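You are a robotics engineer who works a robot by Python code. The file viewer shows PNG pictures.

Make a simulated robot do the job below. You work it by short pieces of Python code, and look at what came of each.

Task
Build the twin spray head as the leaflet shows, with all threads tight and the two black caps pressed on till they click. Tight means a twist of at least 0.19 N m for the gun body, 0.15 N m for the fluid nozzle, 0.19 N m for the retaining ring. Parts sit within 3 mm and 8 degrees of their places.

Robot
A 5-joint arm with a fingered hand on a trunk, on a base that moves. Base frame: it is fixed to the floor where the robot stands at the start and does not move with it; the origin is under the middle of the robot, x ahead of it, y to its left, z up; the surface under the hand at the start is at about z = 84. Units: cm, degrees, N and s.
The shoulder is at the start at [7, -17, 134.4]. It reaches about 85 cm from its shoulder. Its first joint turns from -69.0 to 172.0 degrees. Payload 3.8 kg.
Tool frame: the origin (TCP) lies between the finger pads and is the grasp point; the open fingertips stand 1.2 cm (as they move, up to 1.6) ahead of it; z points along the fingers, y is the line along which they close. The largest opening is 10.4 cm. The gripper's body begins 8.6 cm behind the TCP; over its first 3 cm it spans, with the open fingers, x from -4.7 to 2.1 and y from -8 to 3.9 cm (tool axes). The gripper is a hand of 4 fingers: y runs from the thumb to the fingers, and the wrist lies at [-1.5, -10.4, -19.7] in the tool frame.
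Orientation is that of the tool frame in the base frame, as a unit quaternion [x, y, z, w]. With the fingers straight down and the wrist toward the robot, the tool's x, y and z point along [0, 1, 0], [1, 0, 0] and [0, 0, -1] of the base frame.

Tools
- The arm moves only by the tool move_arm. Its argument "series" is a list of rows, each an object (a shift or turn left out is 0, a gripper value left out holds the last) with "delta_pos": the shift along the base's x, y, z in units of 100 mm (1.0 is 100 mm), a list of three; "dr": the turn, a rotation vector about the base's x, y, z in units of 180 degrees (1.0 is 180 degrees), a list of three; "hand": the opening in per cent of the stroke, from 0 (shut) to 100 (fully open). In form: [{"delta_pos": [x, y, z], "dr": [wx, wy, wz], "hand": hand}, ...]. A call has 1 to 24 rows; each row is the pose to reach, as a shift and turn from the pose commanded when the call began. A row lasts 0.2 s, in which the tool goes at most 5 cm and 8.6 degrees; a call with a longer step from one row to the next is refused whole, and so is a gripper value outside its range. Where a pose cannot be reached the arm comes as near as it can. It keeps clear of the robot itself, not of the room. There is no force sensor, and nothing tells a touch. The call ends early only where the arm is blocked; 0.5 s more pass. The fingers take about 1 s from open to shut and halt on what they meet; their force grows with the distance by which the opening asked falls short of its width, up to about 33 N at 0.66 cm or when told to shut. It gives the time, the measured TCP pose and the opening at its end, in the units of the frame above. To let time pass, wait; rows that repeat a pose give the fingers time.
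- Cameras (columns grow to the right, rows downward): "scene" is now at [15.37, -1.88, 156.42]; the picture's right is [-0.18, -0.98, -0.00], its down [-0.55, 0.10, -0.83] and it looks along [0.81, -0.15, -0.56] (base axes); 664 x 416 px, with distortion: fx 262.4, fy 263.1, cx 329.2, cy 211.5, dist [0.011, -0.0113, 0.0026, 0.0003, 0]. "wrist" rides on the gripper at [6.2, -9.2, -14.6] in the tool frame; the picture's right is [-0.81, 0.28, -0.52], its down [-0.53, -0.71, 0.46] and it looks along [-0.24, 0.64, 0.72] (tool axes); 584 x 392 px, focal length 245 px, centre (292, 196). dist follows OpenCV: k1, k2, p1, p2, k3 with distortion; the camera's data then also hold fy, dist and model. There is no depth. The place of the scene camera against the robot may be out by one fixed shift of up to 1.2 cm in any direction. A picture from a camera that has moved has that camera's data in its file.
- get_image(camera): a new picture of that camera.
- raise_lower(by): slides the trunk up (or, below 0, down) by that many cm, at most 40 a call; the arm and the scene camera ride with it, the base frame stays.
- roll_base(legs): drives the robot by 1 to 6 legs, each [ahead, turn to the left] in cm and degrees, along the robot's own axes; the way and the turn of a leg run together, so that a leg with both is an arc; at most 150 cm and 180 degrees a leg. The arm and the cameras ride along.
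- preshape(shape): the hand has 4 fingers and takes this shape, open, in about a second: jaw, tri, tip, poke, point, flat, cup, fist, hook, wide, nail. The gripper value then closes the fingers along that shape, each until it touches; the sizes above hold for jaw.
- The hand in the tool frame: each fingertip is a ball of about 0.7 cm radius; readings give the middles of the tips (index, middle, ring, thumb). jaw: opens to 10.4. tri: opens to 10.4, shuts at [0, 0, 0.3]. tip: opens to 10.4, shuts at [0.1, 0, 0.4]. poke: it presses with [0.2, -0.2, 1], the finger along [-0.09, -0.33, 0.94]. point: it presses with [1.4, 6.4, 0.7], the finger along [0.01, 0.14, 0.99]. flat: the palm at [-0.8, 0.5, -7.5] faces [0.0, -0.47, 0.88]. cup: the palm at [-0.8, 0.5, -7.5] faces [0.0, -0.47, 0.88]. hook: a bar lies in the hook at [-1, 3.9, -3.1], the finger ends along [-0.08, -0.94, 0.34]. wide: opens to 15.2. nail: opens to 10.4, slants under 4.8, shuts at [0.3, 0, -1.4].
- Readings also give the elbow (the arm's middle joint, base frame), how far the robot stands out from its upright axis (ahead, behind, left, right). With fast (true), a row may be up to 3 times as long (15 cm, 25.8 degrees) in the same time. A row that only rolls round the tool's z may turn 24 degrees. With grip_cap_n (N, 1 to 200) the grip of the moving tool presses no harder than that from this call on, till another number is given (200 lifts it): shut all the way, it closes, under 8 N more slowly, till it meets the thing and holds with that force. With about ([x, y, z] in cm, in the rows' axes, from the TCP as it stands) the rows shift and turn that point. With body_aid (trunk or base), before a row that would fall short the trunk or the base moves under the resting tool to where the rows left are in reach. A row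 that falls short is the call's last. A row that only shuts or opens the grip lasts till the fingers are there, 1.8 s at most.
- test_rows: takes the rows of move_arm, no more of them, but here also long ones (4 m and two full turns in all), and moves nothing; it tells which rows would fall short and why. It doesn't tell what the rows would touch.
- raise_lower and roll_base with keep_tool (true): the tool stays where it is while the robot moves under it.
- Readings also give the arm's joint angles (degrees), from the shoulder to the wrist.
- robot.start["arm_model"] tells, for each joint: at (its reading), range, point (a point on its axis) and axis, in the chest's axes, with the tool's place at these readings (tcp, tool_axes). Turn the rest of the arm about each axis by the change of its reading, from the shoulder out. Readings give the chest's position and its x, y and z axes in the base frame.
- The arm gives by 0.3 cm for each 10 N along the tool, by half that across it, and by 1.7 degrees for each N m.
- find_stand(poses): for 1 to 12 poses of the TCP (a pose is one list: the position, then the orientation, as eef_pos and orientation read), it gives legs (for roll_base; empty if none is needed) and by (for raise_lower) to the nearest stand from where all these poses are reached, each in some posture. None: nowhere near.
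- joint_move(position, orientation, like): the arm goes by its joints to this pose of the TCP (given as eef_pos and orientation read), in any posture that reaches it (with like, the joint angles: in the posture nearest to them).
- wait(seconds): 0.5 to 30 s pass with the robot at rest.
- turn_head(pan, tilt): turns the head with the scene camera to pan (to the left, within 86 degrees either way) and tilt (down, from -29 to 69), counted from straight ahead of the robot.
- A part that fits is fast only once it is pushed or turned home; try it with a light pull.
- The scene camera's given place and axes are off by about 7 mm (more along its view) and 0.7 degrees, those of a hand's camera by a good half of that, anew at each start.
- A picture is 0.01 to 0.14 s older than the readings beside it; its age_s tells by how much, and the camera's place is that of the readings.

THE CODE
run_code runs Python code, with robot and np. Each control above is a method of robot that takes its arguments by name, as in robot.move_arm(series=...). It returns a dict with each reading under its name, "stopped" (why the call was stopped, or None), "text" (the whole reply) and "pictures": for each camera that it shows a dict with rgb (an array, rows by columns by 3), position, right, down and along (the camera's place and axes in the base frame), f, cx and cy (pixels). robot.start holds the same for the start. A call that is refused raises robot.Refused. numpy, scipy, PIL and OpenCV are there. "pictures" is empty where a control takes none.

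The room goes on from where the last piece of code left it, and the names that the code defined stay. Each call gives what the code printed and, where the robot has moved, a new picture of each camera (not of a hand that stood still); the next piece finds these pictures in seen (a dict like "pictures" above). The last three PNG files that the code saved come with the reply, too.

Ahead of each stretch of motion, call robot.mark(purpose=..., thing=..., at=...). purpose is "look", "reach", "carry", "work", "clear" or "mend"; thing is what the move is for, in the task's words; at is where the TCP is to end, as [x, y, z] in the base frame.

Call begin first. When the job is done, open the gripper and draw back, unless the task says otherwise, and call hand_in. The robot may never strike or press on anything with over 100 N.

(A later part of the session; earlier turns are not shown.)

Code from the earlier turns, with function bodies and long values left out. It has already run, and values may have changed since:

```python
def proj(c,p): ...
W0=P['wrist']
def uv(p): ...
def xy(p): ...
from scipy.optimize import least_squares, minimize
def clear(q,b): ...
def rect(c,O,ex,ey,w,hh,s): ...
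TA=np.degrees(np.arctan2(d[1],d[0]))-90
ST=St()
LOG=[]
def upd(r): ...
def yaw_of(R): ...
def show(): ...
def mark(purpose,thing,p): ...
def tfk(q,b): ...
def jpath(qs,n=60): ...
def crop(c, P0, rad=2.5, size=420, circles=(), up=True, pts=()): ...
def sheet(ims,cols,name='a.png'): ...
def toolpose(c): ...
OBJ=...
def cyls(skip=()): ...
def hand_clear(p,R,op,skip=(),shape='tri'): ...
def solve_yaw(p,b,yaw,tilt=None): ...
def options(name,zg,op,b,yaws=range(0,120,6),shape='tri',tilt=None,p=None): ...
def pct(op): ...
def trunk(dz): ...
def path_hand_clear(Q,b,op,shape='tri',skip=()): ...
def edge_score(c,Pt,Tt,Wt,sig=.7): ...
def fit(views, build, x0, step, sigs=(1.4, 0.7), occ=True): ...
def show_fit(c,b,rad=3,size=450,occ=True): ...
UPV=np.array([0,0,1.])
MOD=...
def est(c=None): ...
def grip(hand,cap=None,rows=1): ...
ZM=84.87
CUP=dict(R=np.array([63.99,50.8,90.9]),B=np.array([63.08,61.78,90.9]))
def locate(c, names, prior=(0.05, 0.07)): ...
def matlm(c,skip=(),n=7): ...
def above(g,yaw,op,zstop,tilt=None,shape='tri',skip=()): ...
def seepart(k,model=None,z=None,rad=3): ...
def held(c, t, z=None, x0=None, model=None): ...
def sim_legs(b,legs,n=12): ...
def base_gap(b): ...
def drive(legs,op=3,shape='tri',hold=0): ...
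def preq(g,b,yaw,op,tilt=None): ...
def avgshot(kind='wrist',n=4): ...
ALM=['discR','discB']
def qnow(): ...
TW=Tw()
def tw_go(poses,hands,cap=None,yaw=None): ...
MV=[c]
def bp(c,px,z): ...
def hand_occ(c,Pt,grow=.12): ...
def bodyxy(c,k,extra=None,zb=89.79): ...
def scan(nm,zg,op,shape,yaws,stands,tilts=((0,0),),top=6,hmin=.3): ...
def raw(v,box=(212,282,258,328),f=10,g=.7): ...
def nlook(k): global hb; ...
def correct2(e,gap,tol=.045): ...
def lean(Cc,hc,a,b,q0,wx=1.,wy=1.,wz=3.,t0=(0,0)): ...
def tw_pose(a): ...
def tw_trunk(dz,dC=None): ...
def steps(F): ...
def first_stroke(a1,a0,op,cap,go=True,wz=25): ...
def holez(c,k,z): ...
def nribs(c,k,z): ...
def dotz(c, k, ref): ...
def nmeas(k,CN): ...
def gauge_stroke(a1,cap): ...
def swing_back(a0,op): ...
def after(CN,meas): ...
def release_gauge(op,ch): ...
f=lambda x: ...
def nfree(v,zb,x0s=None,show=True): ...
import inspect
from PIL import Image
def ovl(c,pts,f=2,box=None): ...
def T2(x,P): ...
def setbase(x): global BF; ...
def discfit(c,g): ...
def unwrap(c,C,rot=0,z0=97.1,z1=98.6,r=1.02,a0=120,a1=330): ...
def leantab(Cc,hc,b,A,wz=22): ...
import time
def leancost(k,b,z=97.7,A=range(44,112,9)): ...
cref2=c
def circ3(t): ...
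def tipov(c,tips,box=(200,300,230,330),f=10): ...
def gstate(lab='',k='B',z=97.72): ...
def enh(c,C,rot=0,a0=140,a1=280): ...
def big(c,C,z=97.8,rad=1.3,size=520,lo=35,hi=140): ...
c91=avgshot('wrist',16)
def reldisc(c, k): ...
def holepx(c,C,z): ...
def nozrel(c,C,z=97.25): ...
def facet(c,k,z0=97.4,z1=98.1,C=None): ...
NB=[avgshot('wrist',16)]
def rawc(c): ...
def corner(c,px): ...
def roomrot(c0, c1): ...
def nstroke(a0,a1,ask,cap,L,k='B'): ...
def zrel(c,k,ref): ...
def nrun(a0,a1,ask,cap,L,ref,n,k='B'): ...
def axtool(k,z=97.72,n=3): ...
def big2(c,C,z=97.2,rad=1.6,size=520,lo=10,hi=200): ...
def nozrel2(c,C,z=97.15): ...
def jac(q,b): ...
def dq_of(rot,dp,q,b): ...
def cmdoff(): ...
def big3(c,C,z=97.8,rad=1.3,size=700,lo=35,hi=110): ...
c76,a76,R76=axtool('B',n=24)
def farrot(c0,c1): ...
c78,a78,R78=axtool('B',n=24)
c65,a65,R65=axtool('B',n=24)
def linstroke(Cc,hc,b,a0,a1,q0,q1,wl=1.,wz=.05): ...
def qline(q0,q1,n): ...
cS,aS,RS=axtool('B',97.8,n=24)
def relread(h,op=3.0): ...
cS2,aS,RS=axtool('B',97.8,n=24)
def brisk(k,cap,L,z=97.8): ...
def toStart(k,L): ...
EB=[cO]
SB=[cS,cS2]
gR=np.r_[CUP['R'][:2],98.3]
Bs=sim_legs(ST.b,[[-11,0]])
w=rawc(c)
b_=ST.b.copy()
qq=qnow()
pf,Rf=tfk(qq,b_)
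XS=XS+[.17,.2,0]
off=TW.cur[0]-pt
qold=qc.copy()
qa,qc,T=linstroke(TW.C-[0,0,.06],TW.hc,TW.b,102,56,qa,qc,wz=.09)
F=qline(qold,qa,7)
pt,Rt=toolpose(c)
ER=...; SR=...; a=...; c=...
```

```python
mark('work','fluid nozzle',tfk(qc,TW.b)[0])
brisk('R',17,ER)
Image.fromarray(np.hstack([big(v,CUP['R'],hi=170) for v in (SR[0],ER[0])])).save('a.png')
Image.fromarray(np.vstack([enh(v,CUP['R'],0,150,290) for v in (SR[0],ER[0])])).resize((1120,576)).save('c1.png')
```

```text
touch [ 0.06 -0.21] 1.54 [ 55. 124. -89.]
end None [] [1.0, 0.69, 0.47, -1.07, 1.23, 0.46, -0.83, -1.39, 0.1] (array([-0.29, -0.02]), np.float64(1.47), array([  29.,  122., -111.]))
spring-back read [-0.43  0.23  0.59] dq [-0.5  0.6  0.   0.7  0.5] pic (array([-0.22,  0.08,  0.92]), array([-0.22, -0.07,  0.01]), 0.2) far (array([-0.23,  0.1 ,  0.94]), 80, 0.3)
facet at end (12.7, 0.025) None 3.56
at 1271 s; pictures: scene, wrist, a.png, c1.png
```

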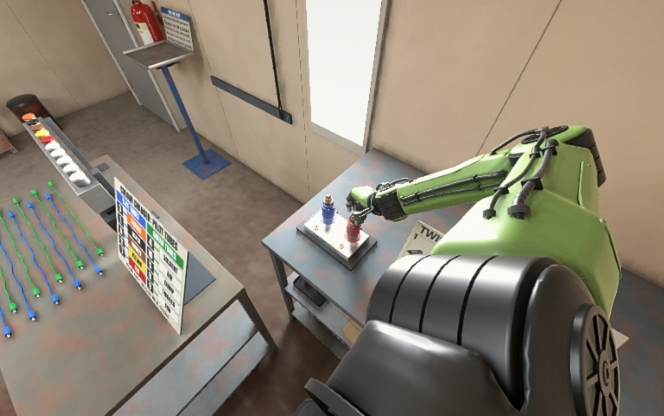

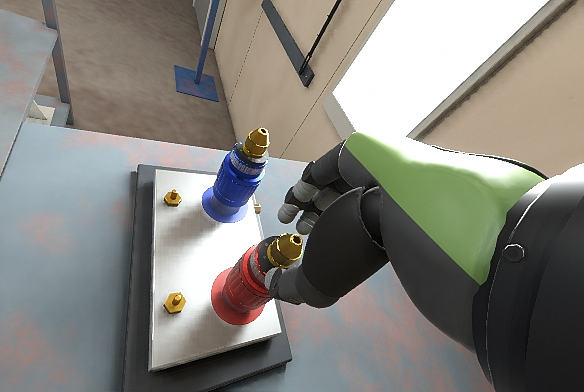

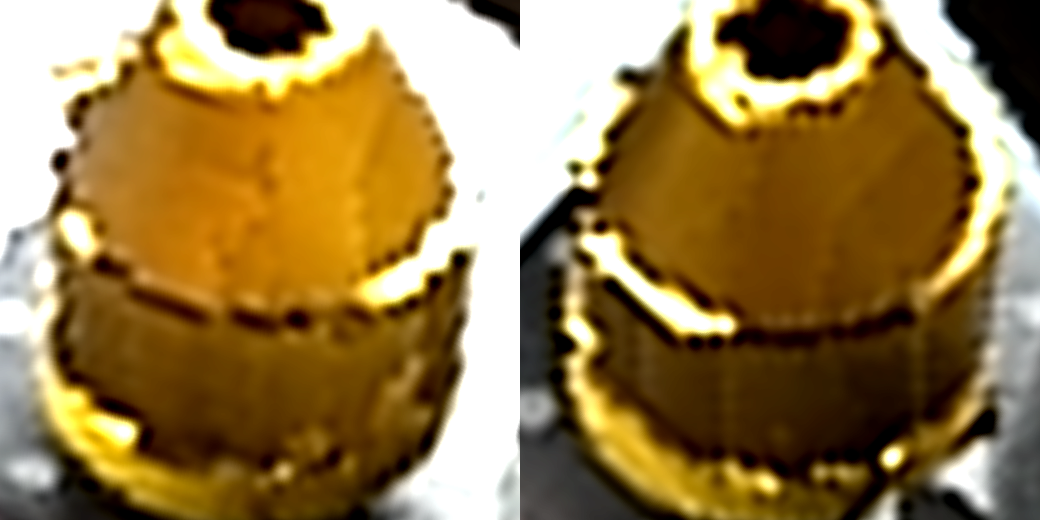

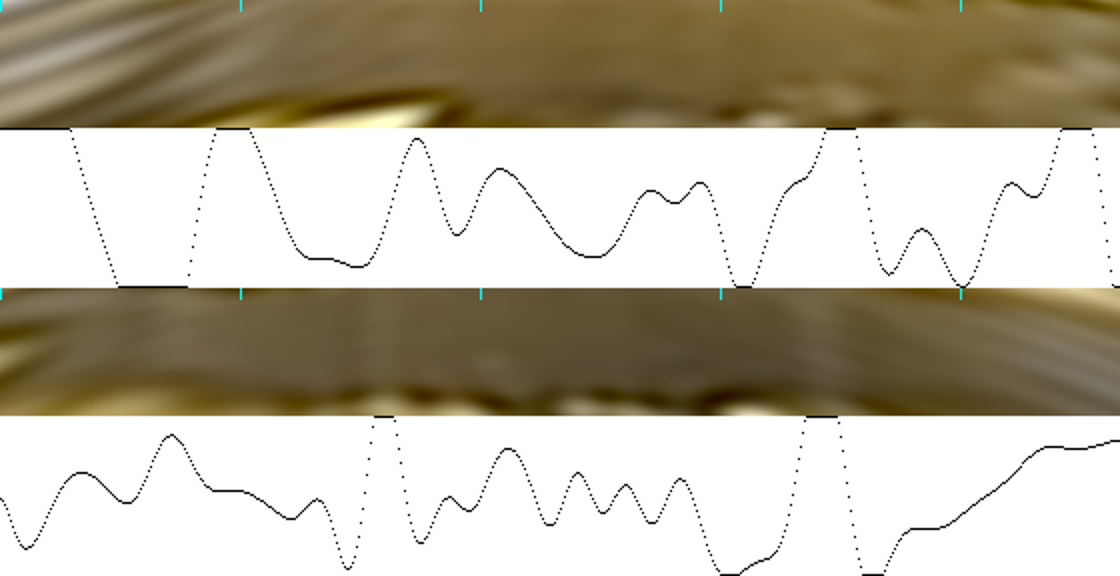

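```python
def unw(c,C,a0=150,a1=290):
    C=np.array(C[:2]);o=uv(c['position']);az=np.arctan2(o[1]-C[1],o[0]-C[0]);h=bp(c,holepx(c,C,97.2),99.4);t=np.array([-np.sin(az),np.cos(az)]);C=C+t*((h[:2]-C)@t)
    im=unwrap(c,C,0,97.5,98.15,1.02,a0,a1).astype(float).mean(2)[6:];from scipy.ndimage import gaussian_filter as gf
    g=gf(im,(6,3))-gf(im,(6,28));g=np.clip(128+g*22,0,255).astype(np.uint8);g=np.dstack([g]*3);g[:4,::40]=(255,0,0);g[-1]=0;return g
old=np.array([65.51,58.95])
Image.fromarray(np.vstack([unw(v,old) for v in (cref2,c91,NB[-1],c76,c78,c65,cS,cS2,SB[2],EB[0],EB[1])])).resize((1120,836)).save('a.png')
```

```text
at 1271 s; pictures: a.png
```

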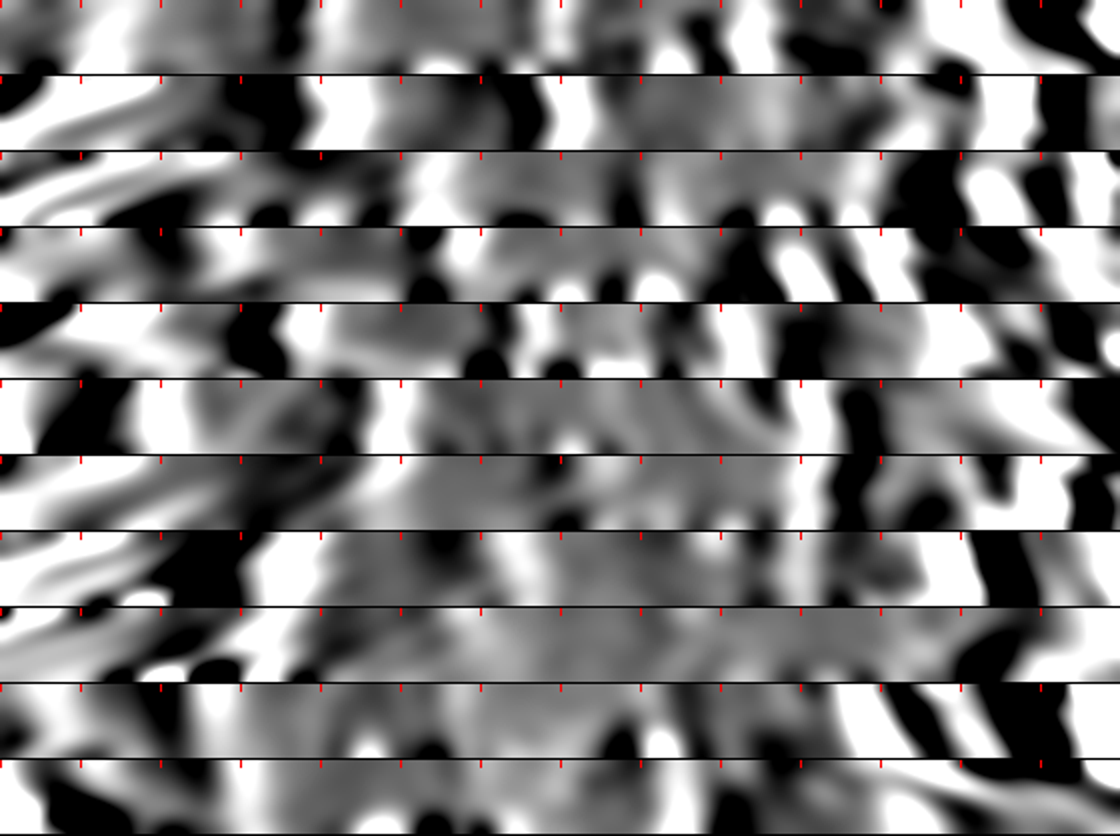

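```python
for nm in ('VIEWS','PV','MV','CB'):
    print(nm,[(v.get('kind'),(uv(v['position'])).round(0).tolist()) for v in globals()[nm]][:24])
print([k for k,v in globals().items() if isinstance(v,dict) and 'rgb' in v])
import os;print(sorted(os.listdir('.'))[:60])
print(MOD['ac'],MOD['ring'],MOD['cap']);print({k:(v[0],*np.round(v[1:],2).tolist()) for k,v in OBJ.items()})
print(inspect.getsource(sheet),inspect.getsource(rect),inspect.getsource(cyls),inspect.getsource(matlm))
```

```text
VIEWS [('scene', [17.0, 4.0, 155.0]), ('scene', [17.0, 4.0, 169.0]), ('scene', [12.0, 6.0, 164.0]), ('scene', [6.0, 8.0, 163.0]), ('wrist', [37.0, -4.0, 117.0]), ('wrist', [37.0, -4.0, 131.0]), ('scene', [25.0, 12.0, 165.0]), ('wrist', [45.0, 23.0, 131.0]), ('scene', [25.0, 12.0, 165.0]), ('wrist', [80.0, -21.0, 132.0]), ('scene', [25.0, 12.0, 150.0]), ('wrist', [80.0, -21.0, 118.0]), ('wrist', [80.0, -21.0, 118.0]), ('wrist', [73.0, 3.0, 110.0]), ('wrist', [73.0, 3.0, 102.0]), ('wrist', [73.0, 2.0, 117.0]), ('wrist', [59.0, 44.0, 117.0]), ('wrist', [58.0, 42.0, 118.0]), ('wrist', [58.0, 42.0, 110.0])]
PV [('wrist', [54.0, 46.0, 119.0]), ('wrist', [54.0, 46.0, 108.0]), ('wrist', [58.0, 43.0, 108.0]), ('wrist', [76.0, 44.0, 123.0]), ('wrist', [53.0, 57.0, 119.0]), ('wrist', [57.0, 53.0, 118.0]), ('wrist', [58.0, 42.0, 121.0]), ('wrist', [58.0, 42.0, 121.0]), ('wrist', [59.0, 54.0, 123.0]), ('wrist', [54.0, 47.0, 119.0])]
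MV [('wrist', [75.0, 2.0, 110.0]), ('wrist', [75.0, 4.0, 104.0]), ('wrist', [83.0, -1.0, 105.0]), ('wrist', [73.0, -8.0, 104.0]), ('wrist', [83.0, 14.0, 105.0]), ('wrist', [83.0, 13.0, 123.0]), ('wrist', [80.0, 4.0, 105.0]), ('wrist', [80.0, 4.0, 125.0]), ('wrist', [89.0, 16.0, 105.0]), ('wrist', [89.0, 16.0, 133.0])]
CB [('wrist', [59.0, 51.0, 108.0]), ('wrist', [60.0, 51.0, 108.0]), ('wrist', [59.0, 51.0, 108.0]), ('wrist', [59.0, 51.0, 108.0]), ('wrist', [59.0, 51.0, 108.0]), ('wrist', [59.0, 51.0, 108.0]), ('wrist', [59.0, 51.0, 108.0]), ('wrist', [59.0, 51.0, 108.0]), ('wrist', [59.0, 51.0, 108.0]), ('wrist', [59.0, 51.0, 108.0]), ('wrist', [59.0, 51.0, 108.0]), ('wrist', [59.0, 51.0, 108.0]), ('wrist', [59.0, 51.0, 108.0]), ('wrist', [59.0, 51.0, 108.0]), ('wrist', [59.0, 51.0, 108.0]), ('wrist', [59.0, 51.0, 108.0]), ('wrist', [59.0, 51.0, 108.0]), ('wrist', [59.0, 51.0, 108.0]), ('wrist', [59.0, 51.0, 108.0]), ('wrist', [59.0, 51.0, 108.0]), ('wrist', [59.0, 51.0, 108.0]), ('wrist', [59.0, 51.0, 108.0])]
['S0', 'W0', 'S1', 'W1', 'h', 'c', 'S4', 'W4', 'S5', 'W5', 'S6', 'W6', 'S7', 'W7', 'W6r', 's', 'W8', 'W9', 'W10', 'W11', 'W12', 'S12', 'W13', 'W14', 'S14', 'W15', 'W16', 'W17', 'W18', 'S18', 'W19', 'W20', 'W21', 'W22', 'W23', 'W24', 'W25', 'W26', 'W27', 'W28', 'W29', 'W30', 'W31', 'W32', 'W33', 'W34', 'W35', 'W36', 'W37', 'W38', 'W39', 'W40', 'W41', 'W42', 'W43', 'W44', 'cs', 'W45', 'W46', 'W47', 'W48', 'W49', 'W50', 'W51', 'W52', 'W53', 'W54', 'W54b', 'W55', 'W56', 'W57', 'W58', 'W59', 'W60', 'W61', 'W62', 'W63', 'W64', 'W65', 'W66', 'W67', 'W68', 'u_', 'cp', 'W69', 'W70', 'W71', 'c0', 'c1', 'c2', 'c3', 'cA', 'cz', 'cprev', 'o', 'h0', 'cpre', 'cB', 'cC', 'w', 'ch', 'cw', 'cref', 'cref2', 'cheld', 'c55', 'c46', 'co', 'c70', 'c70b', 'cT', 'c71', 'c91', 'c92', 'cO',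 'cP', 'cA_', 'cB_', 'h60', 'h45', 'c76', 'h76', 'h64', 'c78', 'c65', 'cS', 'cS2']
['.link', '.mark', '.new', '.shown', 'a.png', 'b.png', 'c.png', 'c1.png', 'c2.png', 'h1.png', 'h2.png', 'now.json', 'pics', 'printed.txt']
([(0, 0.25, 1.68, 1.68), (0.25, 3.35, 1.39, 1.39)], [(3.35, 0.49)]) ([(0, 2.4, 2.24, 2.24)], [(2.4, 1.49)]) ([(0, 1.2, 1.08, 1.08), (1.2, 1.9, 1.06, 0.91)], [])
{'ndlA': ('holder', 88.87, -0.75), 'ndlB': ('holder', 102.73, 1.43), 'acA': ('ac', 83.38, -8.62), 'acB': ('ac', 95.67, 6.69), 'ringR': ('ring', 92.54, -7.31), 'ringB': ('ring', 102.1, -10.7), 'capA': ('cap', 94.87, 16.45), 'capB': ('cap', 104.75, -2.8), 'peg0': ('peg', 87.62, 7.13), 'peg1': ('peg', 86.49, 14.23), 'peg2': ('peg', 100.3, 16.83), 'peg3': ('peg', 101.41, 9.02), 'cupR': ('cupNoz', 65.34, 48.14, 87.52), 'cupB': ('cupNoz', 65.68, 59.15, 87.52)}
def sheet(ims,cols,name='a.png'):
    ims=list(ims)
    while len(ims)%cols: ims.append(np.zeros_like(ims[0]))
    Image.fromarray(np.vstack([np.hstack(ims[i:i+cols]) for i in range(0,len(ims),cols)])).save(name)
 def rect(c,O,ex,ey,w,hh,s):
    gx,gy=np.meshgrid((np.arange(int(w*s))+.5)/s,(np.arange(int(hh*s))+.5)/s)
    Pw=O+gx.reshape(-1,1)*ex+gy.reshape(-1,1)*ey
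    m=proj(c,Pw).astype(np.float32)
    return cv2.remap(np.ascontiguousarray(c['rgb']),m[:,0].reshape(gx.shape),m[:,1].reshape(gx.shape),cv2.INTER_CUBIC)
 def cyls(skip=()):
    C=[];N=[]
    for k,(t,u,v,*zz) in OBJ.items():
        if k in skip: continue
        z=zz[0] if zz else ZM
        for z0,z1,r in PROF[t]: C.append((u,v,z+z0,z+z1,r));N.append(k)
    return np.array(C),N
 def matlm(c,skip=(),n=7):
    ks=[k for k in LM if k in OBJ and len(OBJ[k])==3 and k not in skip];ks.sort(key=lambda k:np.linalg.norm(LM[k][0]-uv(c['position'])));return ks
at 1271 s; pictures: none, as the robot has not moved
```

```python
ims=[]
for k in ('acA','acB'):
    P_=np.array([*OBJ[k][1:3],ZM+2.2]);L=[]
    for nm,v in list(globals().items())+[('MV%d'%i,v) for i,v in enumerate(MV)]:
        if isinstance(v,dict) and v.get('kind')=='wrist' and 'rgb' in v:
            d=xy(P_)-v['position']
            if d@v['along']>5:
                u=proj(v,xy(P_))
                if 25<u[0]<560 and 25<u[1]<367 and not hand_occ(v,np.array([P_,P_+[0,0,1.5]]),.8).any(): L.append((np.linalg.norm(d),nm,v))
    L.sort(key=lambda x:x[0]);seen_=[];G=[]
    for d,nm,v in L:
        if all(np.linalg.norm(v['position']-s)>2.5 for s in seen_): seen_.append(v['position']);G.append((d,nm,v))
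    print(k,[(round(d),nm,uv(v['position']).round(0).tolist()) for d,nm,v in G[:4]]);ims+=[crop(v,P_,3.2,400) for d,nm,v in G[:4]];globals()['G'+k]=[v for _,_,v in G[:6]]
sheet(ims,4)
print(sorted(os.listdir('pics'))[:10],len(os.listdir('pics')))
for nm in ('S0','S1','S4','S5','S6','S7','W0','W1','W4','W5','W6','W7'): v=globals()[nm];print(nm,uv(v['position']).round(0),uv(v['along']).round(2),end=' | ')
```

```text
acA [(16, 'W26', [82.0, -13.0, 102.0]), (20, 'W25', [82.0, -13.0, 107.0]), (20, 'W61', [75.0, -17.0, 103.0]), (21, 'W10', [73.0, 3.0, 101.0])]
acB [(15, 'W51', [91.0, 3.0, 101.0]), (17, 'W19', [88.0, 0.0, 101.0]), (22, 'W50', [91.0, 3.0, 108.0]), (24, 'MV2', [83.0, -1.0, 105.0])]
['000_scene.json', '000_scene.png', '000_wrist.json', '000_wrist.png', '001_scene.json', '001_scene.png', '001_wrist.json', '001_wrist.png', '002_scene.json', '002_scene.png'] 3558
S0 [ 17.   4. 155.] [ 0.81  0.17 -0.57] | S1 [ 17.   4. 169.] [ 0.81  0.17 -0.57] | S4 [ 25.  12. 165.] [ 0.55  0.13 -0.82] | S5 [ 25.  12. 165.] [ 0.55  0.13 -0.82] | S6 [ 25.  12. 150.] [ 0.55  0.13 -0.82] | S7 [ 24.  11. 150.] [ 0.55  0.13 -0.82] | W0 [ 37.  -4. 117.] [ 0.69  0.02 -0.72] | W1 [ 37.  -4. 131.] [ 0.69  0.02 -0.72] | W4 [ 45.  23. 131.] [ 0.55  0.42 -0.72] | W5 [ 80. -21. 132.] [ 0.59  0.37 -0.72] | W6 [ 80. -21. 118.] [ 0.59  0.36 -0.73] | W7 [ 80. -21. 118.] [ 0.59  0.36 -0.73] |
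at 1271 s; pictures: a.png
```

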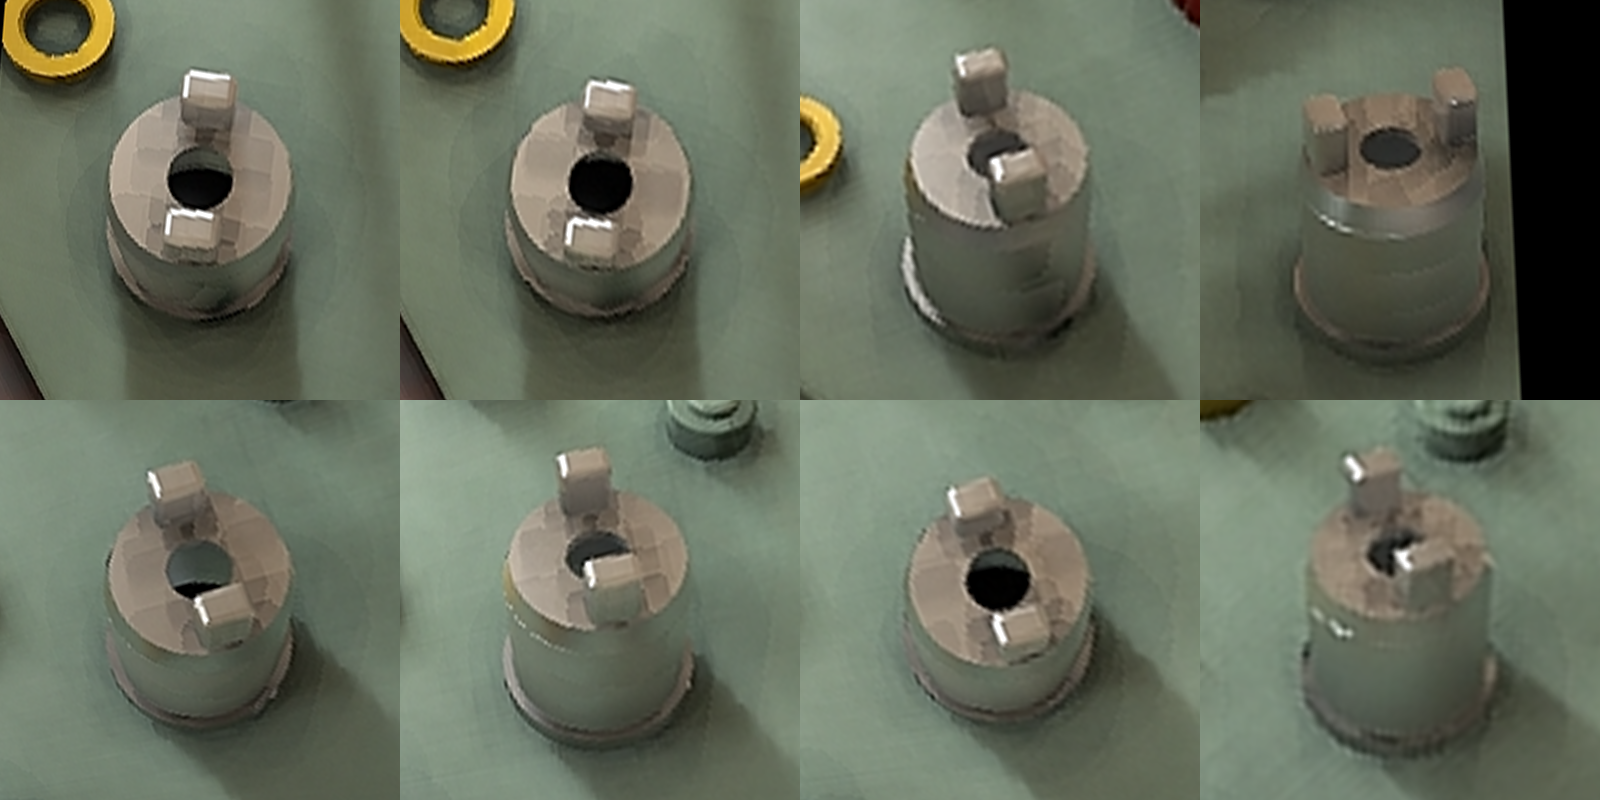

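```python
def top(c,C,z,rad=2,size=400):
    return rect(c,xy(np.array([C[0]+rad,C[1]+rad,z])),xy(np.array([0,-1.,0])),xy(np.array([-1.,0,0])),2*rad+1e-6,2*rad+1e-6,size/2/rad)
def horn_edges(C,z,ang,r=1.05,a=.28,b=.36,h=1.0):
    e1=np.array([np.cos(np.radians(ang)),np.sin(np.radians(ang)),0]);e2=np.cross(UPV,e1);P_=[];T_=[];s=np.linspace(-.8,.8,7)[:,None]
    for sg in (1,-1):
        c0=np.r_[C[:2],z+h]+sg*r*e1
        for d in (1,-1): P_+=[c0+d*a*e1+s*b*e2,c0+d*b*e2+s*a*e1];T_+=[np.tile(e2,(7,1)),np.tile(e1,(7,1))]
    return np.vstack(P_),np.vstack(T_)
for k in ('acA','acB'):
    G=globals()['G'+k][:4];Cs=[fit([v],lambda x:(*MOD['ac'],np.r_[x,ZM],UPV),OBJ[k][1:3],.08)[0] for v in G]
    f=lambda x:-sum(edge_score(v,*horn_edges(C,ZM+3.35,*x),np.ones(56),.7) for v,C in zip(G,Cs))
    o_=min([minimize(f,[a,1.05,.28,.36,h],method='Nelder-Mead',options=dict(initial_simplex=np.vstack([[a,1.05,.28,.36,h],np.array([a,1.05,.28,.36,h])+np.diag([3,.05,.03,.03,.1])]))) for a in (55,65) for h in (.8,1.1)],key=lambda o:o.fun);print(k,o_.x.round(2),o_.fun,np.round(Cs,2).tolist())
    globals()['H'+k]=o_.x;globals()['I'+k]=[crop(v,np.r_[C,ZM+3],2.5,400,pts=horn_edges(C,ZM+3.35,*o_.x)[0][::3]) for v,C in zip(G,Cs)]
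sheet(IacA+IacB,4,'c1.png')
O=xy(np.array([65.1,30.8,110.6]));ex=xy(np.array([0,-1.,0]));ey=xy(np.array([50-65.1,0,84.2-110.6]));hh=np.linalg.norm(ey);ey=ey/hh
Image.fromarray(rect(W0,O,ex,ey,42.6,hh,36)).save('a.png')
```

```text
acA [61.82  1.03  0.25  0.35  0.88] -4.564227837499742 [[83.41, -8.56], [83.43, -8.56], [83.39, -8.58], [83.52, -8.54]]
acB [53.16  1.02  0.24  0.35  0.9 ] -4.791905201567853 [[95.7, 6.74], [95.68, 6.79], [95.67, 6.74], [95.68, 6.72]]
at 1271 s; pictures: c1.png, a.png
```

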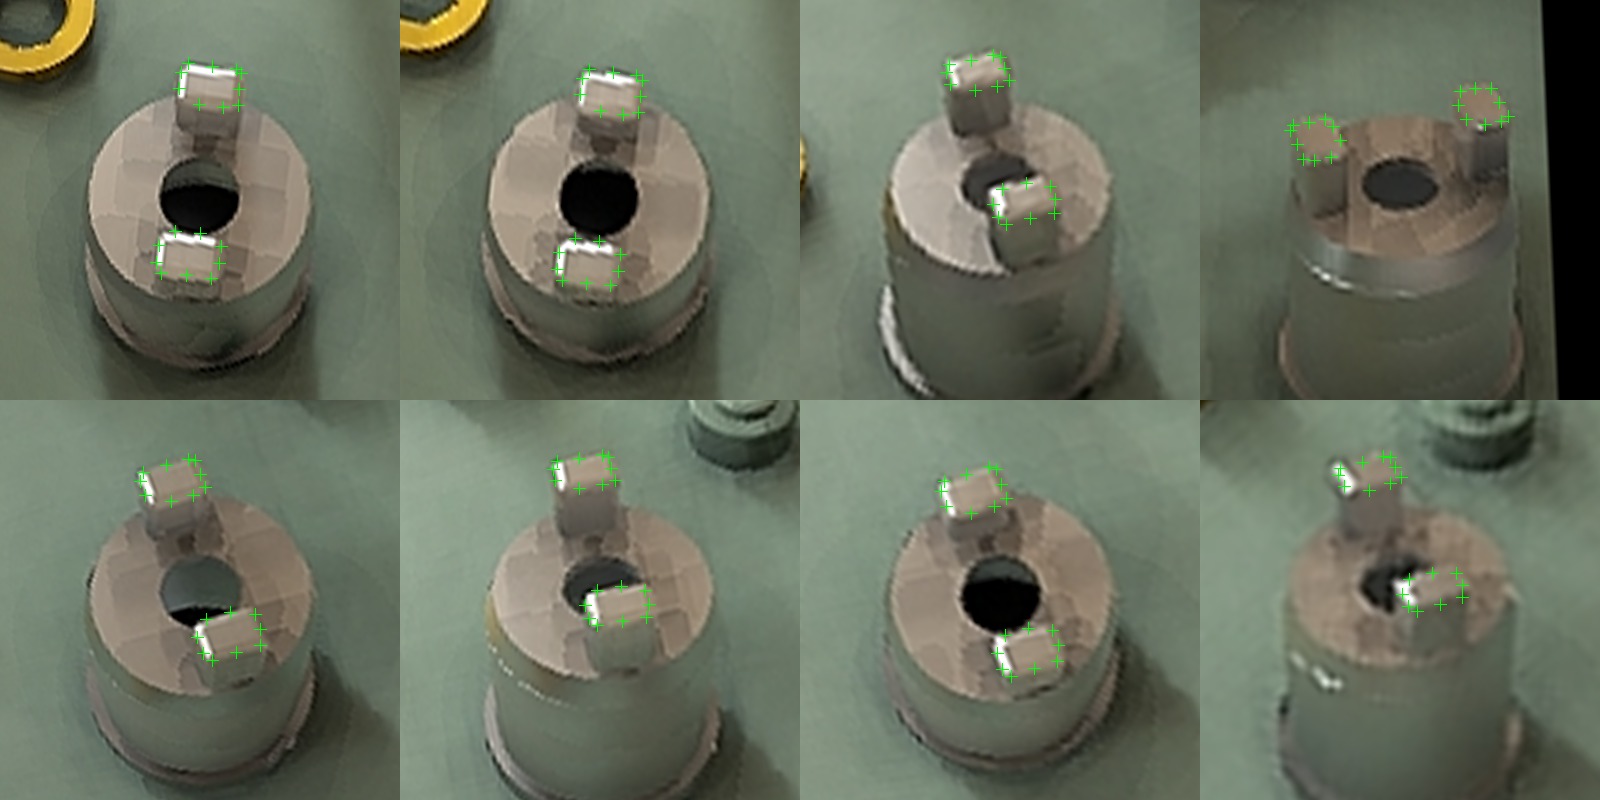

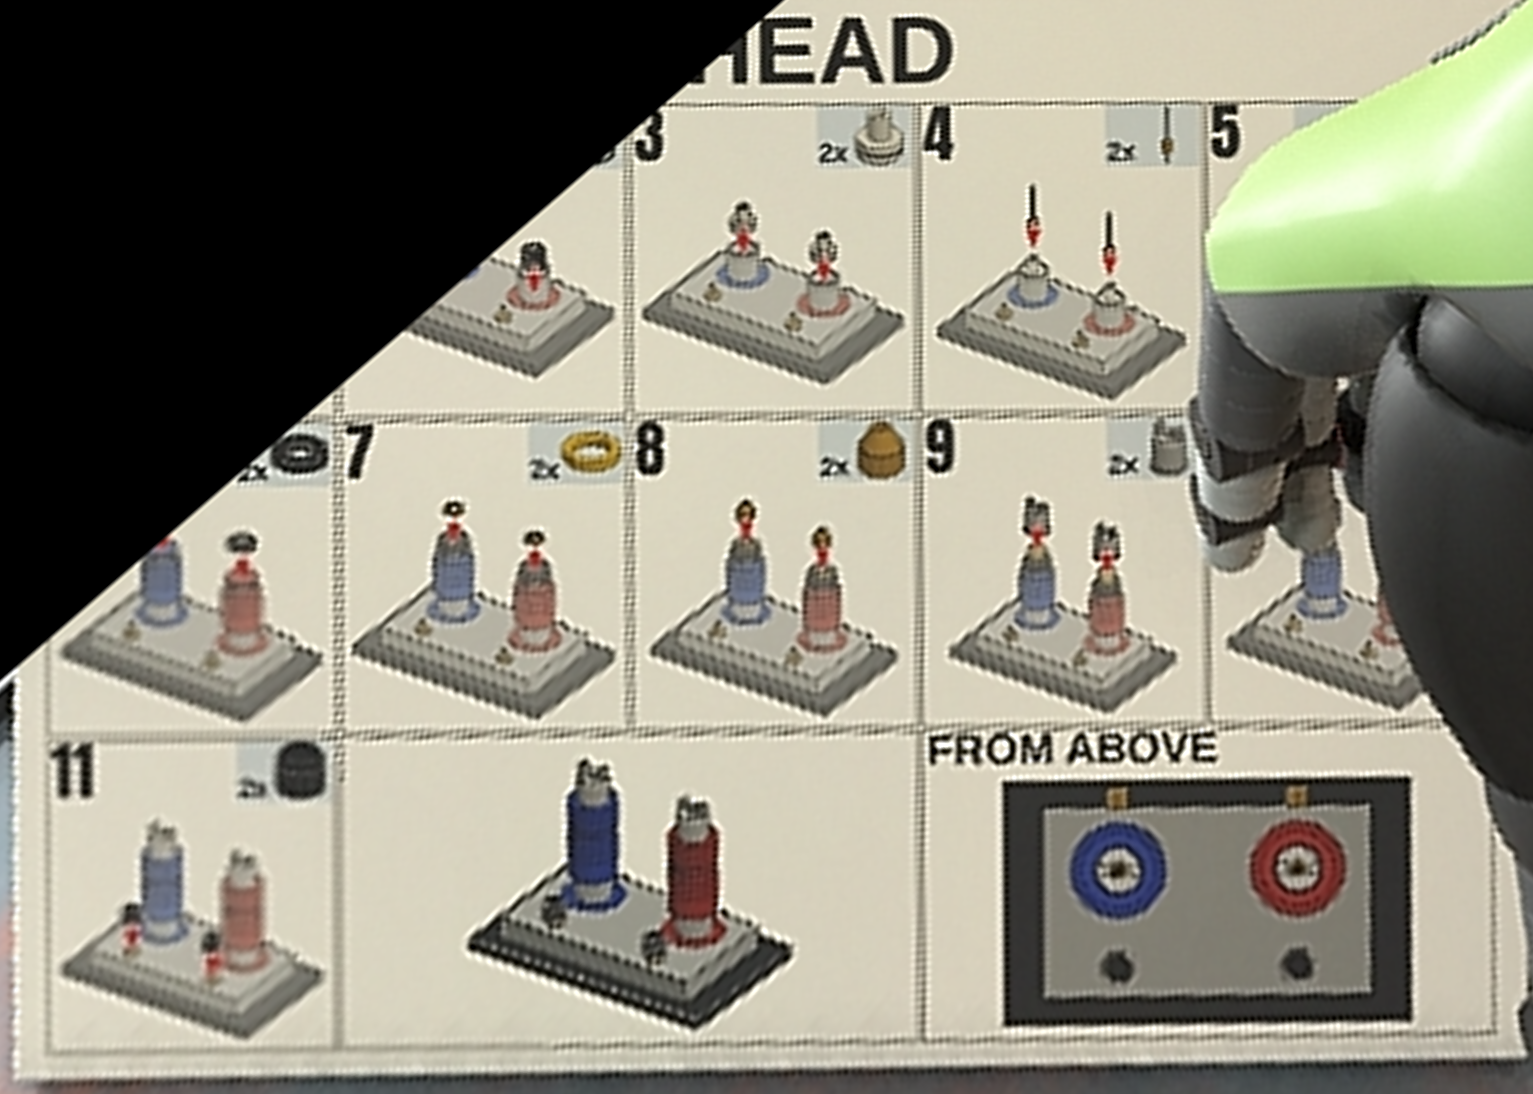

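```python
prev=None
for i,r in enumerate(LOG[250:]):
    ax=np.array(r['chest axes']);h=np.degrees(np.arctan2(ax[0,1],ax[0,0]))-TA;cp=uv(r['chest position']);b=np.round([cp[0],cp[1],h])
    if prev is None or np.abs(b-prev).max()>1.5: print(r['time_s'],b.tolist(),round(cp[2]),uv(r['eef_pos']).round(0).tolist(),end=' | ');prev=b
```

```text
676.4 [13.0, -0.0, 55.0] 126 [83.0, -4.0, 84.0] | 688.5 [13.0, -0.0, 103.0] 148 [62.0, 49.0, 107.0] | 701.3 [13.0, 14.0, 63.0] 148 [85.0, 20.0, 107.0] | 715.2 [13.0, 14.0, 99.0] 148 [80.0, 59.0, 109.0] | 730.2 [13.0, 14.0, 60.0] 148 [82.0, 19.0, 107.0] | 743.5 [13.0, 14.0, 89.0] 148 [83.0, 46.0, 110.0] | 943.2 [16.0, 21.0, 49.0] 148 [79.0, 17.0, 104.0] | 961.0 [13.0, 24.0, 91.0] 148 [80.0, 75.0, 118.0] | 1163.6 [13.0, 22.0, 91.0] 143 [64.0, 59.0, 98.0] | 1263.8 [13.0, 11.0, 91.0] 147 [66.0, 48.0, 102.0] |
at 1271 s; pictures: none, as the robot has not moved
```

```python
t0=time.time()
ST_=[(13.2,v,h) for v in (-2,3,8,13) for h in (45,55,65)]
o=scan('acA',ZM+2.7,4.6,'tri',(45,55,62),ST_,top=14);print(time.time()-t0)
```

```text
acA (5.8, 3.1, 45, (0, 0), (13.2, -2, 45), np.float64(125.0), [-53, 106, 83, 7, 106])
acA (5.6, 3.1, 45, (0, 0), (13.2, -2, 55), np.float64(131.4), [-53, 89, 75, 9, 97])
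acA (4.8, 3.1, 45, (0, 0), (13.2, -2, 65), np.float64(136.9), [-51, 74, 64, 14, 90])
acA (5.0, 3.1, 45, (0, 0), (13.2, 3, 45), np.float64(126.8), [-53, 100, 77, 13, 100])
acA (4.5, 3.1, 45, (0, 0), (13.2, 3, 55), np.float64(132.7), [-53, 84, 68, 16, 92])
acA (3.4, 3.1, 45, (0, 0), (13.2, 3, 65), np.float64(137.7), [-50, 70, 55, 22, 86])
acA (3.8, 3.1, 45, (0, 0), (13.2, 8, 45), np.float64(127.9), [-53, 95, 71, 19, 95])
acA (3.2, 3.1, 45, (0, 0), (13.2, 8, 55), np.float64(133.3), [-52, 80, 61, 23, 88])
acA (6.9, 3.5, 55, (0, 0), (13.2, -2, 45), np.float64(123.8), [-52, 106, 79, 17, 98])
acA (6.6, 3.5, 55, (0, 0), (13.2, -2, 55), np.float64(130.3), [-53, 90, 71, 19, 90])
acA (5.7, 3.5, 55, (0, 0), (13.2, -2, 65), np.float64(135.6), [-52, 76, 60, 24, 84])
acA (5.8, 3.5, 55, (0, 0), (13.2, 3, 45), np.float64(125.4), [-52, 101, 73, 23, 93])
acA (5.3, 3.5, 55, (0, 0), (13.2, 3, 55), np.float64(131.4), [-53, 85, 64, 26, 85])
acA (4.3, 3.5, 55, (0, 0), (13.2, 3, 65), np.float64(135.9), [-51, 72, 52, 32, 80])
0.05572843551635742
at 1271 s; pictures: none, as the robot has not moved
```

```python
o=scan('acA',ZM+2.7,4.6,'tri',(55,62,68,74),[(13.26,11.2,h) for h in (40,45,50,55)],top=16)
print('place R');
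for h in (91,96,101):
    print(h);options('cupR',0,3,(13.26,11.2,h),(82,88,94,100),p=[*CUP['R'][:2],96.77+2.7])
```

```text
acA (3.8, 3.5, 55, (0, 0), (13.26, 11.2, 40), np.float64(123.3), [-52, 101, 66, 34, 89])
acA (3.6, 3.5, 55, (0, 0), (13.26, 11.2, 45), np.float64(126.5), [-53, 94, 62, 34, 86])
acA (3.2, 3.5, 55, (0, 0), (13.26, 11.2, 50), np.float64(129.1), [-53, 87, 57, 36, 83])
acA (2.7, 3.5, 55, (0, 0), (13.26, 11.2, 55), np.float64(131.3), [-53, 80, 51, 39, 80])
acA (3.7, 3.9, 62, (0, 0), (13.26, 11.2, 40), np.float64(121.8), [-52, 102, 62, 41, 85])
acA (3.5, 3.9, 62, (0, 0), (13.26, 11.2, 45), np.float64(125.0), [-53, 95, 58, 42, 82])
acA (3.2, 3.9, 62, (0, 0), (13.26, 11.2, 50), np.float64(127.6), [-54, 88, 54, 44, 79])
acA (2.7, 3.9, 62, (0, 0), (13.26, 11.2, 55), np.float64(129.6), [-54, 82, 48, 46, 76])
acA (3.6, 4.3, 68, (0, 0), (13.26, 11.2, 40), np.float64(120.2), [-52, 104, 59, 48, 81])
acA (3.5, 4.3, 68, (0, 0), (13.26, 11.2, 45), np.float64(123.5), [-54, 97, 55, 48, 78])
acA (3.2, 4.3, 68, (0, 0), (13.26, 11.2, 50), np.float64(126.1), [-54, 90, 51, 50, 75])
acA (2.7, 4.3, 68, (0, 0), (13.26, 11.2, 55), np.float64(128.0), [-55, 84, 45, 53, 73])
acA (3.2, 4.6, 74, (0, 0), (13.26, 11.2, 40), np.float64(118.5), [-52, 105, 56, 54, 78])
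acA (3.2, 4.6, 74, (0, 0), (13.26, 11.2, 45), np.float64(121.9), [-54, 98, 52, 55, 75])
acA (2.8, 4.6, 74, (0, 0), (13.26, 11.2, 50), np.float64(124.4), [-55, 92, 48, 56, 72])
acA (2.2, 4.6, 74, (0, 0), (13.26, 11.2, 55), np.float64(126.3), [-55, 85, 43, 59, 70])
place R
91
82 hand 6.2 cupB [(144.6, [-53, 89, 93, -8, 97], 5.5)]
88 hand 6.0 cupB [(144.5, [-53, 89, 90, -2, 92], 5.6)]
94 hand 5.9 cupB [(144.2, [-53, 90, 88, 4, 87], 5.9)]
100 hand 5.9 cupB [(143.8, [-53, 91, 86, 9, 84], 5.6)]
96
82 hand 6.2 cupB [(147.9, [-52, 80, 87, -6, 91], 5.5)]
88 hand 6.0 cupB [(147.7, [-52, 81, 85, 0, 87], 5.6)]
94 hand 5.9 cupB [(147.3, [-53, 81, 83, 6, 83], 5.9)]
100 hand 5.9 cupB [(146.8, [-53, 83, 81, 11, 79], 5.6)]
101
at 1271 s; pictures: none, as the robot has not moved
```

```python
o=scan('acB',ZM+2.7,4.6,'tri',(20,26,32,38,44),[(13.26,v,h) for v in (5,11.2,16,22) for h in (40,48,55,62)],top=24)
print('place B');
for v,h in ((11.2,102),(16,95),(16,100),(22,91),(22,95)):
    print(v,h);options('cupB',0,3,(13.26,v,h),(58,64,70,76),p=[*CUP['B'][:2],96.77+2.7])
```

```text
acB (3.0, 2.2, 20, (0, 0), (13.26, 16, 40), np.float64(115.7), [-64, 128, 56, 18, 145])
acB (4.6, 2.2, 20, (0, 0), (13.26, 16, 55), np.float64(122.8), [-64, 105, 54, 15, 136])
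acB (4.6, 2.2, 20, (0, 0), (13.26, 16, 62), np.float64(125.3), [-63, 95, 50, 16, 131])
acB (2.8, 2.2, 20, (0, 0), (13.26, 22, 48), np.float64(119.3), [-62, 110, 51, 22, 134])
acB (3.0, 2.2, 20, (0, 0), (13.26, 22, 55), np.float64(122.2), [-62, 99, 47, 22, 129])
acB (2.7, 2.2, 20, (0, 0), (13.26, 22, 62), np.float64(124.4), [-61, 90, 42, 25, 126])
acB (4.0, 2.2, 26, (0, 0), (13.26, 11.2, 48), np.float64(117.9), [-63, 120, 57, 18, 139])
acB (4.7, 2.2, 26, (0, 0), (13.26, 11.2, 55), np.float64(121.4), [-63, 109, 56, 16, 134])
acB (4.8, 2.2, 26, (0, 0), (13.26, 11.2, 62), np.float64(124.2), [-62, 99, 52, 17, 130])
acB (3.2, 2.2, 26, (0, 0), (13.26, 16, 48), np.float64(118.0), [-61, 115, 55, 21, 133])
acB (3.8, 2.2, 26, (0, 0), (13.26, 16, 55), np.float64(121.5), [-61, 104, 52, 21, 129])
acB (3.7, 2.2, 26, (0, 0), (13.26, 16, 62), np.float64(124.3), [-60, 94, 47, 22, 124])
acB (3.3, 2.1, 32, (0, 0), (13.26, 5, 48), np.float64(114.7), [-61, 126, 57, 21, 140])
acB (4.5, 2.1, 32, (0, 0), (13.26, 5, 55), np.float64(118.9), [-62, 115, 57, 18, 135])
acB (5.0, 2.1, 32, (0, 0), (13.26, 5, 62), np.float64(122.3), [-62, 105, 54, 17, 130])
acB (2.9, 2.1, 32, (0, 0), (13.26, 11.2, 48), np.float64(115.7), [-59, 119, 56, 23, 132])
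acB (3.8, 2.1, 32, (0, 0), (13.26, 11.2, 55), np.float64(119.8), [-60, 108, 54, 22, 127])
acB (4.1, 2.1, 32, (0, 0), (13.26, 11.2, 62), np.float64(123.1), [-59, 98, 50, 23, 123])
acB (2.9, 2.1, 32, (0, 0), (13.26, 16, 55), np.float64(120.0), [-59, 103, 49, 27, 122])
acB (2.9, 2.1, 32, (0, 0), (13.26, 16, 62), np.float64(123.0), [-58, 93, 44, 28, 118])
acB (3.6, 2.1, 38, (0, 0), (13.26, 5, 55), np.float64(117.0), [-59, 114, 55, 24, 128])
acB (4.3, 2.1, 38, (0, 0), (13.26, 5, 62), np.float64(120.9), [-59, 104, 52, 23, 124])
acB (2.9, 2.1, 38, (0, 0), (13.26, 11.2, 55), np.float64(118.1), [-57, 107, 51, 28, 121])
acB (3.3, 2.1, 38, (0, 0), (13.26, 11.2, 62), np.float64(121.7), [-57, 97, 47, 29, 117])
place B
11.2 102
64 hand 6.7 cupR [(143.8, [-63, 100, 85, -17, 132], 14.9)]
70 hand 6.6 cupR [(143.5, [-60, 96, 83, -12, 123], 14.5)]
76 hand 6.4 cupR [(143.3, [-57, 94, 81, -7, 115], 14.3)]
16 95
58 hand 6.9 cupR [(143.6, [-66, 107, 93, -25, 139], 15.4)]
64 hand 6.7 cupR [(143.1, [-61, 102, 92, -21, 128], 14.9)]
70 hand 6.6 cupR [(142.9, [-58, 99, 91, -16, 119], 14.5)]
76 hand 6.4 cupR [(142.7, [-56, 97, 89, -11, 112], 14.3)]
16 100
58 hand 6.9 cupR [(145.4, [-64, 97, 91, -25, 133], 15.4)]
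64 hand 6.7 cupR [(145.4, [-59, 92, 89, -20, 122], 14.9)]
70 hand 6.6 cupR [(145.6, [-57, 89, 87, -15, 114], 14.5)]
76 hand 6.4 cupR [(145.6, [-55, 87, 85, -9, 107], 14.3)]
22 91
58 hand 6.9 cupR [(144.2, [-61, 99, 100, -29, 127], 15.4)]
64 hand 6.7 cupR [(144.2, [-58, 95, 98, -24, 117], 14.9)]
70 hand 6.6 cupR [(144.4, [-55, 92, 96, -19, 109], 14.5)]
76 hand 6.4 cupR [(144.4, [-54, 91, 94, -13, 103], 14.3)]
22 95
58 hand 6.9 cupR [(146.2, [-59, 90, 97, -28, 121], 15.4)]
64 hand 6.7 cupR [(146.6, [-56, 86, 95, -23, 112], 14.9)]
70 hand 6.6 cupR [(146.9, [-54, 84, 93, -17, 104], 14.5)]
76 hand 6.4 cupR [(147.0, [-53, 83, 90, -12, 98], 14.3)]
at 1271 s; pictures: none, as the robot has not moved
```

```python
gA=np.array([83.42,-8.57,ZM+2.75]);mark('reach','air cap',gA)
trunk(148.15-ST.b[3]);show()
bP=(13.26,11.2,55.)
s,R=solve_yaw(gA,bP,62);zt,qg=max(s,key=lambda a:a[0]);Q=jpath([qnow(),qg]);print(qg,path_hand_clear(Q,ST.b,4.6),min(clear(q,ST.b).min() for q in Q))
Bs=sim_legs(ST.b,[[0,55-ST.b[2]]]);print(min(clear(qg,b).min() for b in Bs),min(hand_clear(*tfk(qg,b),4.6)[0] for b in Bs),min(base_gap(b) for b in Bs))
if path_hand_clear(Q,ST.b,4.6)[0]>1.5 and min(clear(qg,b).min() for b in Bs)>2:
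    preq(gA,bP,62,4.6);drive([[0,55-ST.b[2]]],4.6);show()
```

```text
t 1272.6 p [ 65.45  48.12 102.6 ] yaw 56.1 z-axis [-0.8  7.9] q [-46.3  78.2  99.8 -30.  107.1] b [ 13.32  11.03  91.26 148.11] op 3.56 stop None
[-53.8   82.07  47.93  46.33  76.45] (np.float64(2.1011707777199518), 'cupR') 3.5845312238484857
9.934366534361295 16.09579753125998 0.7019719561315583
drive: arm 9.9 base 0.8 hand 16.1 [ 13.25  10.99  55.   148.31]
   landed [ 13.38  11.05  54.52 148.14] None
t 1277.4 p [ 83.28  -9.42 106.23] yaw 61.2 z-axis [ 0.11 -0.12] q [-53.7  81.9  48.1  45.8  76.4] b [ 13.38  11.05  54.52 148.14] op 4.66 stop None
at 1277 s; pictures: scene, wrist
```

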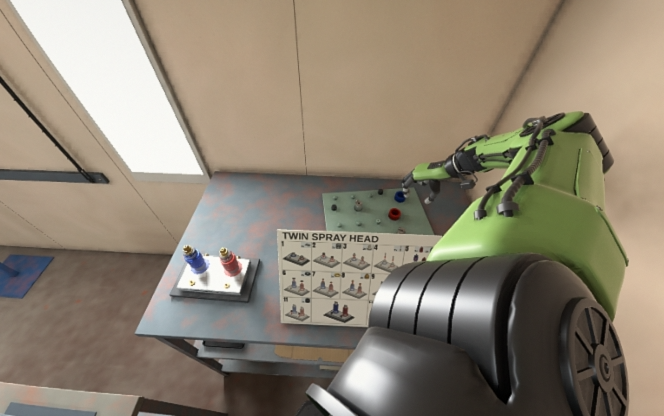

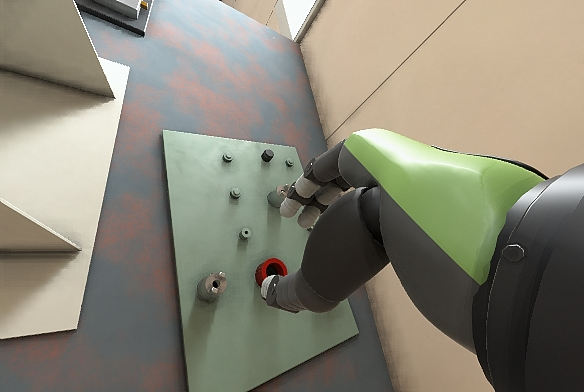

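```python
R=above(gA,62,4.8,91.8,skip=['acA']);c,x=seepart('acA')
def hornfit(c,C,z,a0):
    f=lambda a:-edge_score(c,*horn_edges(C,z+3.35,a,1.025,.245,.35,.89),np.ones(56),.7);A=np.arange(a0-25,a0+25,.5);S=[f(a) for a in A];return A[int(np.argmin(S))],round(-min(S),2)
print(hornfit(c,x,ZM,62))
```

```text
trunk 129.6 [-53.83  82.58  49.03  45.51  76.57] arm clear 2.9 hand (np.float64(3.890561064230684), 'ringR')
t 1280.5 p [83.49 -8.66 91.87] yaw 61.9 z-axis [0. 0.] q [-53.7  82.7  48.8  45.6  76.8] b [ 13.37  10.97  54.56 133.81] op 4.87 stop None
1 [ 0.01  0.03  0.06  0.05 -0.06  0.02] tcp [83.51 -8.53 92.04] acA [83.42 -8.52] map [83.38 -8.62] score 0.66
(np.float64(62.0), np.float64(0.88))
at 1280 s; pictures: scene, wrist, c1.png
```

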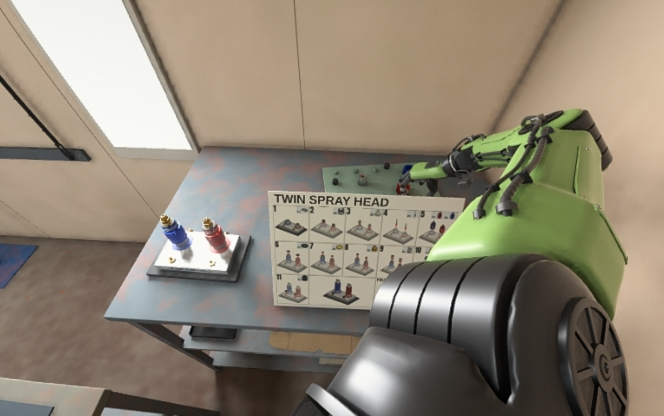

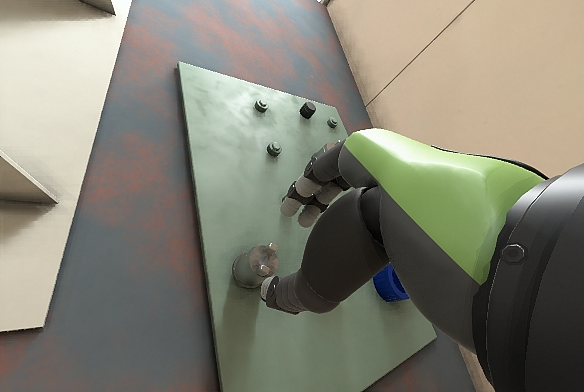

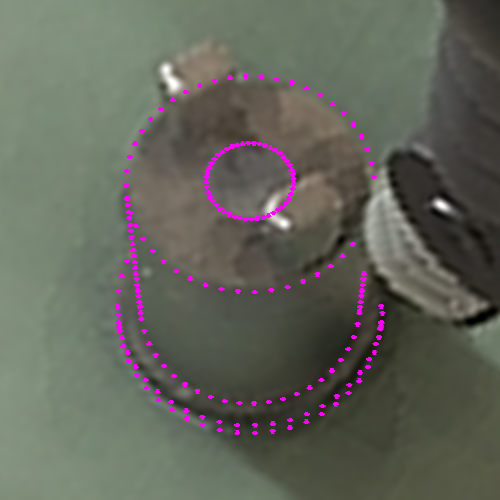

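```python
trunk(ZM+2.7-ST.pe[2]);show()
grip(0,7,3);print(ST.op,ST.tips[[0,1,3]].ravel().tolist(),circ3(ST.tips[[0,1,3]]))
c=avgshot('wrist',6);r=locate(c,matlm(c,['acA']));est(c);hb,hn,x,s=held(c,'ac',x0=x);print(r[0],hb,hn,x,s,hornfit(c,x,ZM,62),yaw_of(toolpose(c)[1]))
sheet([show_fit(c,(*MOD['ac'],np.r_[x,ZM],UPV),3,600),crop(c,np.r_[x,ZM+1.7],3,600)],2,'c1.png')
```

```text
t 1281.7 p [83.34 -8.54 87.5 ] yaw 61.8 z-axis [0. 0.] q [-53.8  82.5  49.   45.3  76.7] b [ 13.25  11.07  54.56 129.44] op 4.87 stop None
2.13 [0.88, 1.51, 0.5, -0.81, 1.59, 0.4, -0.12, -2.25, 0.31] (array([-0.05, -0.26]), np.float64(2.0), array([ 62., 112., -92.]))
['capA'] [0.11 0.15 2.58] [-0.  0. -1.] [83.32 -8.34] 0.5443365985305284 (np.float64(82.0), np.float64(0.61)) 61.75390049114667
at 1284 s; pictures: scene, wrist, c1.png
```

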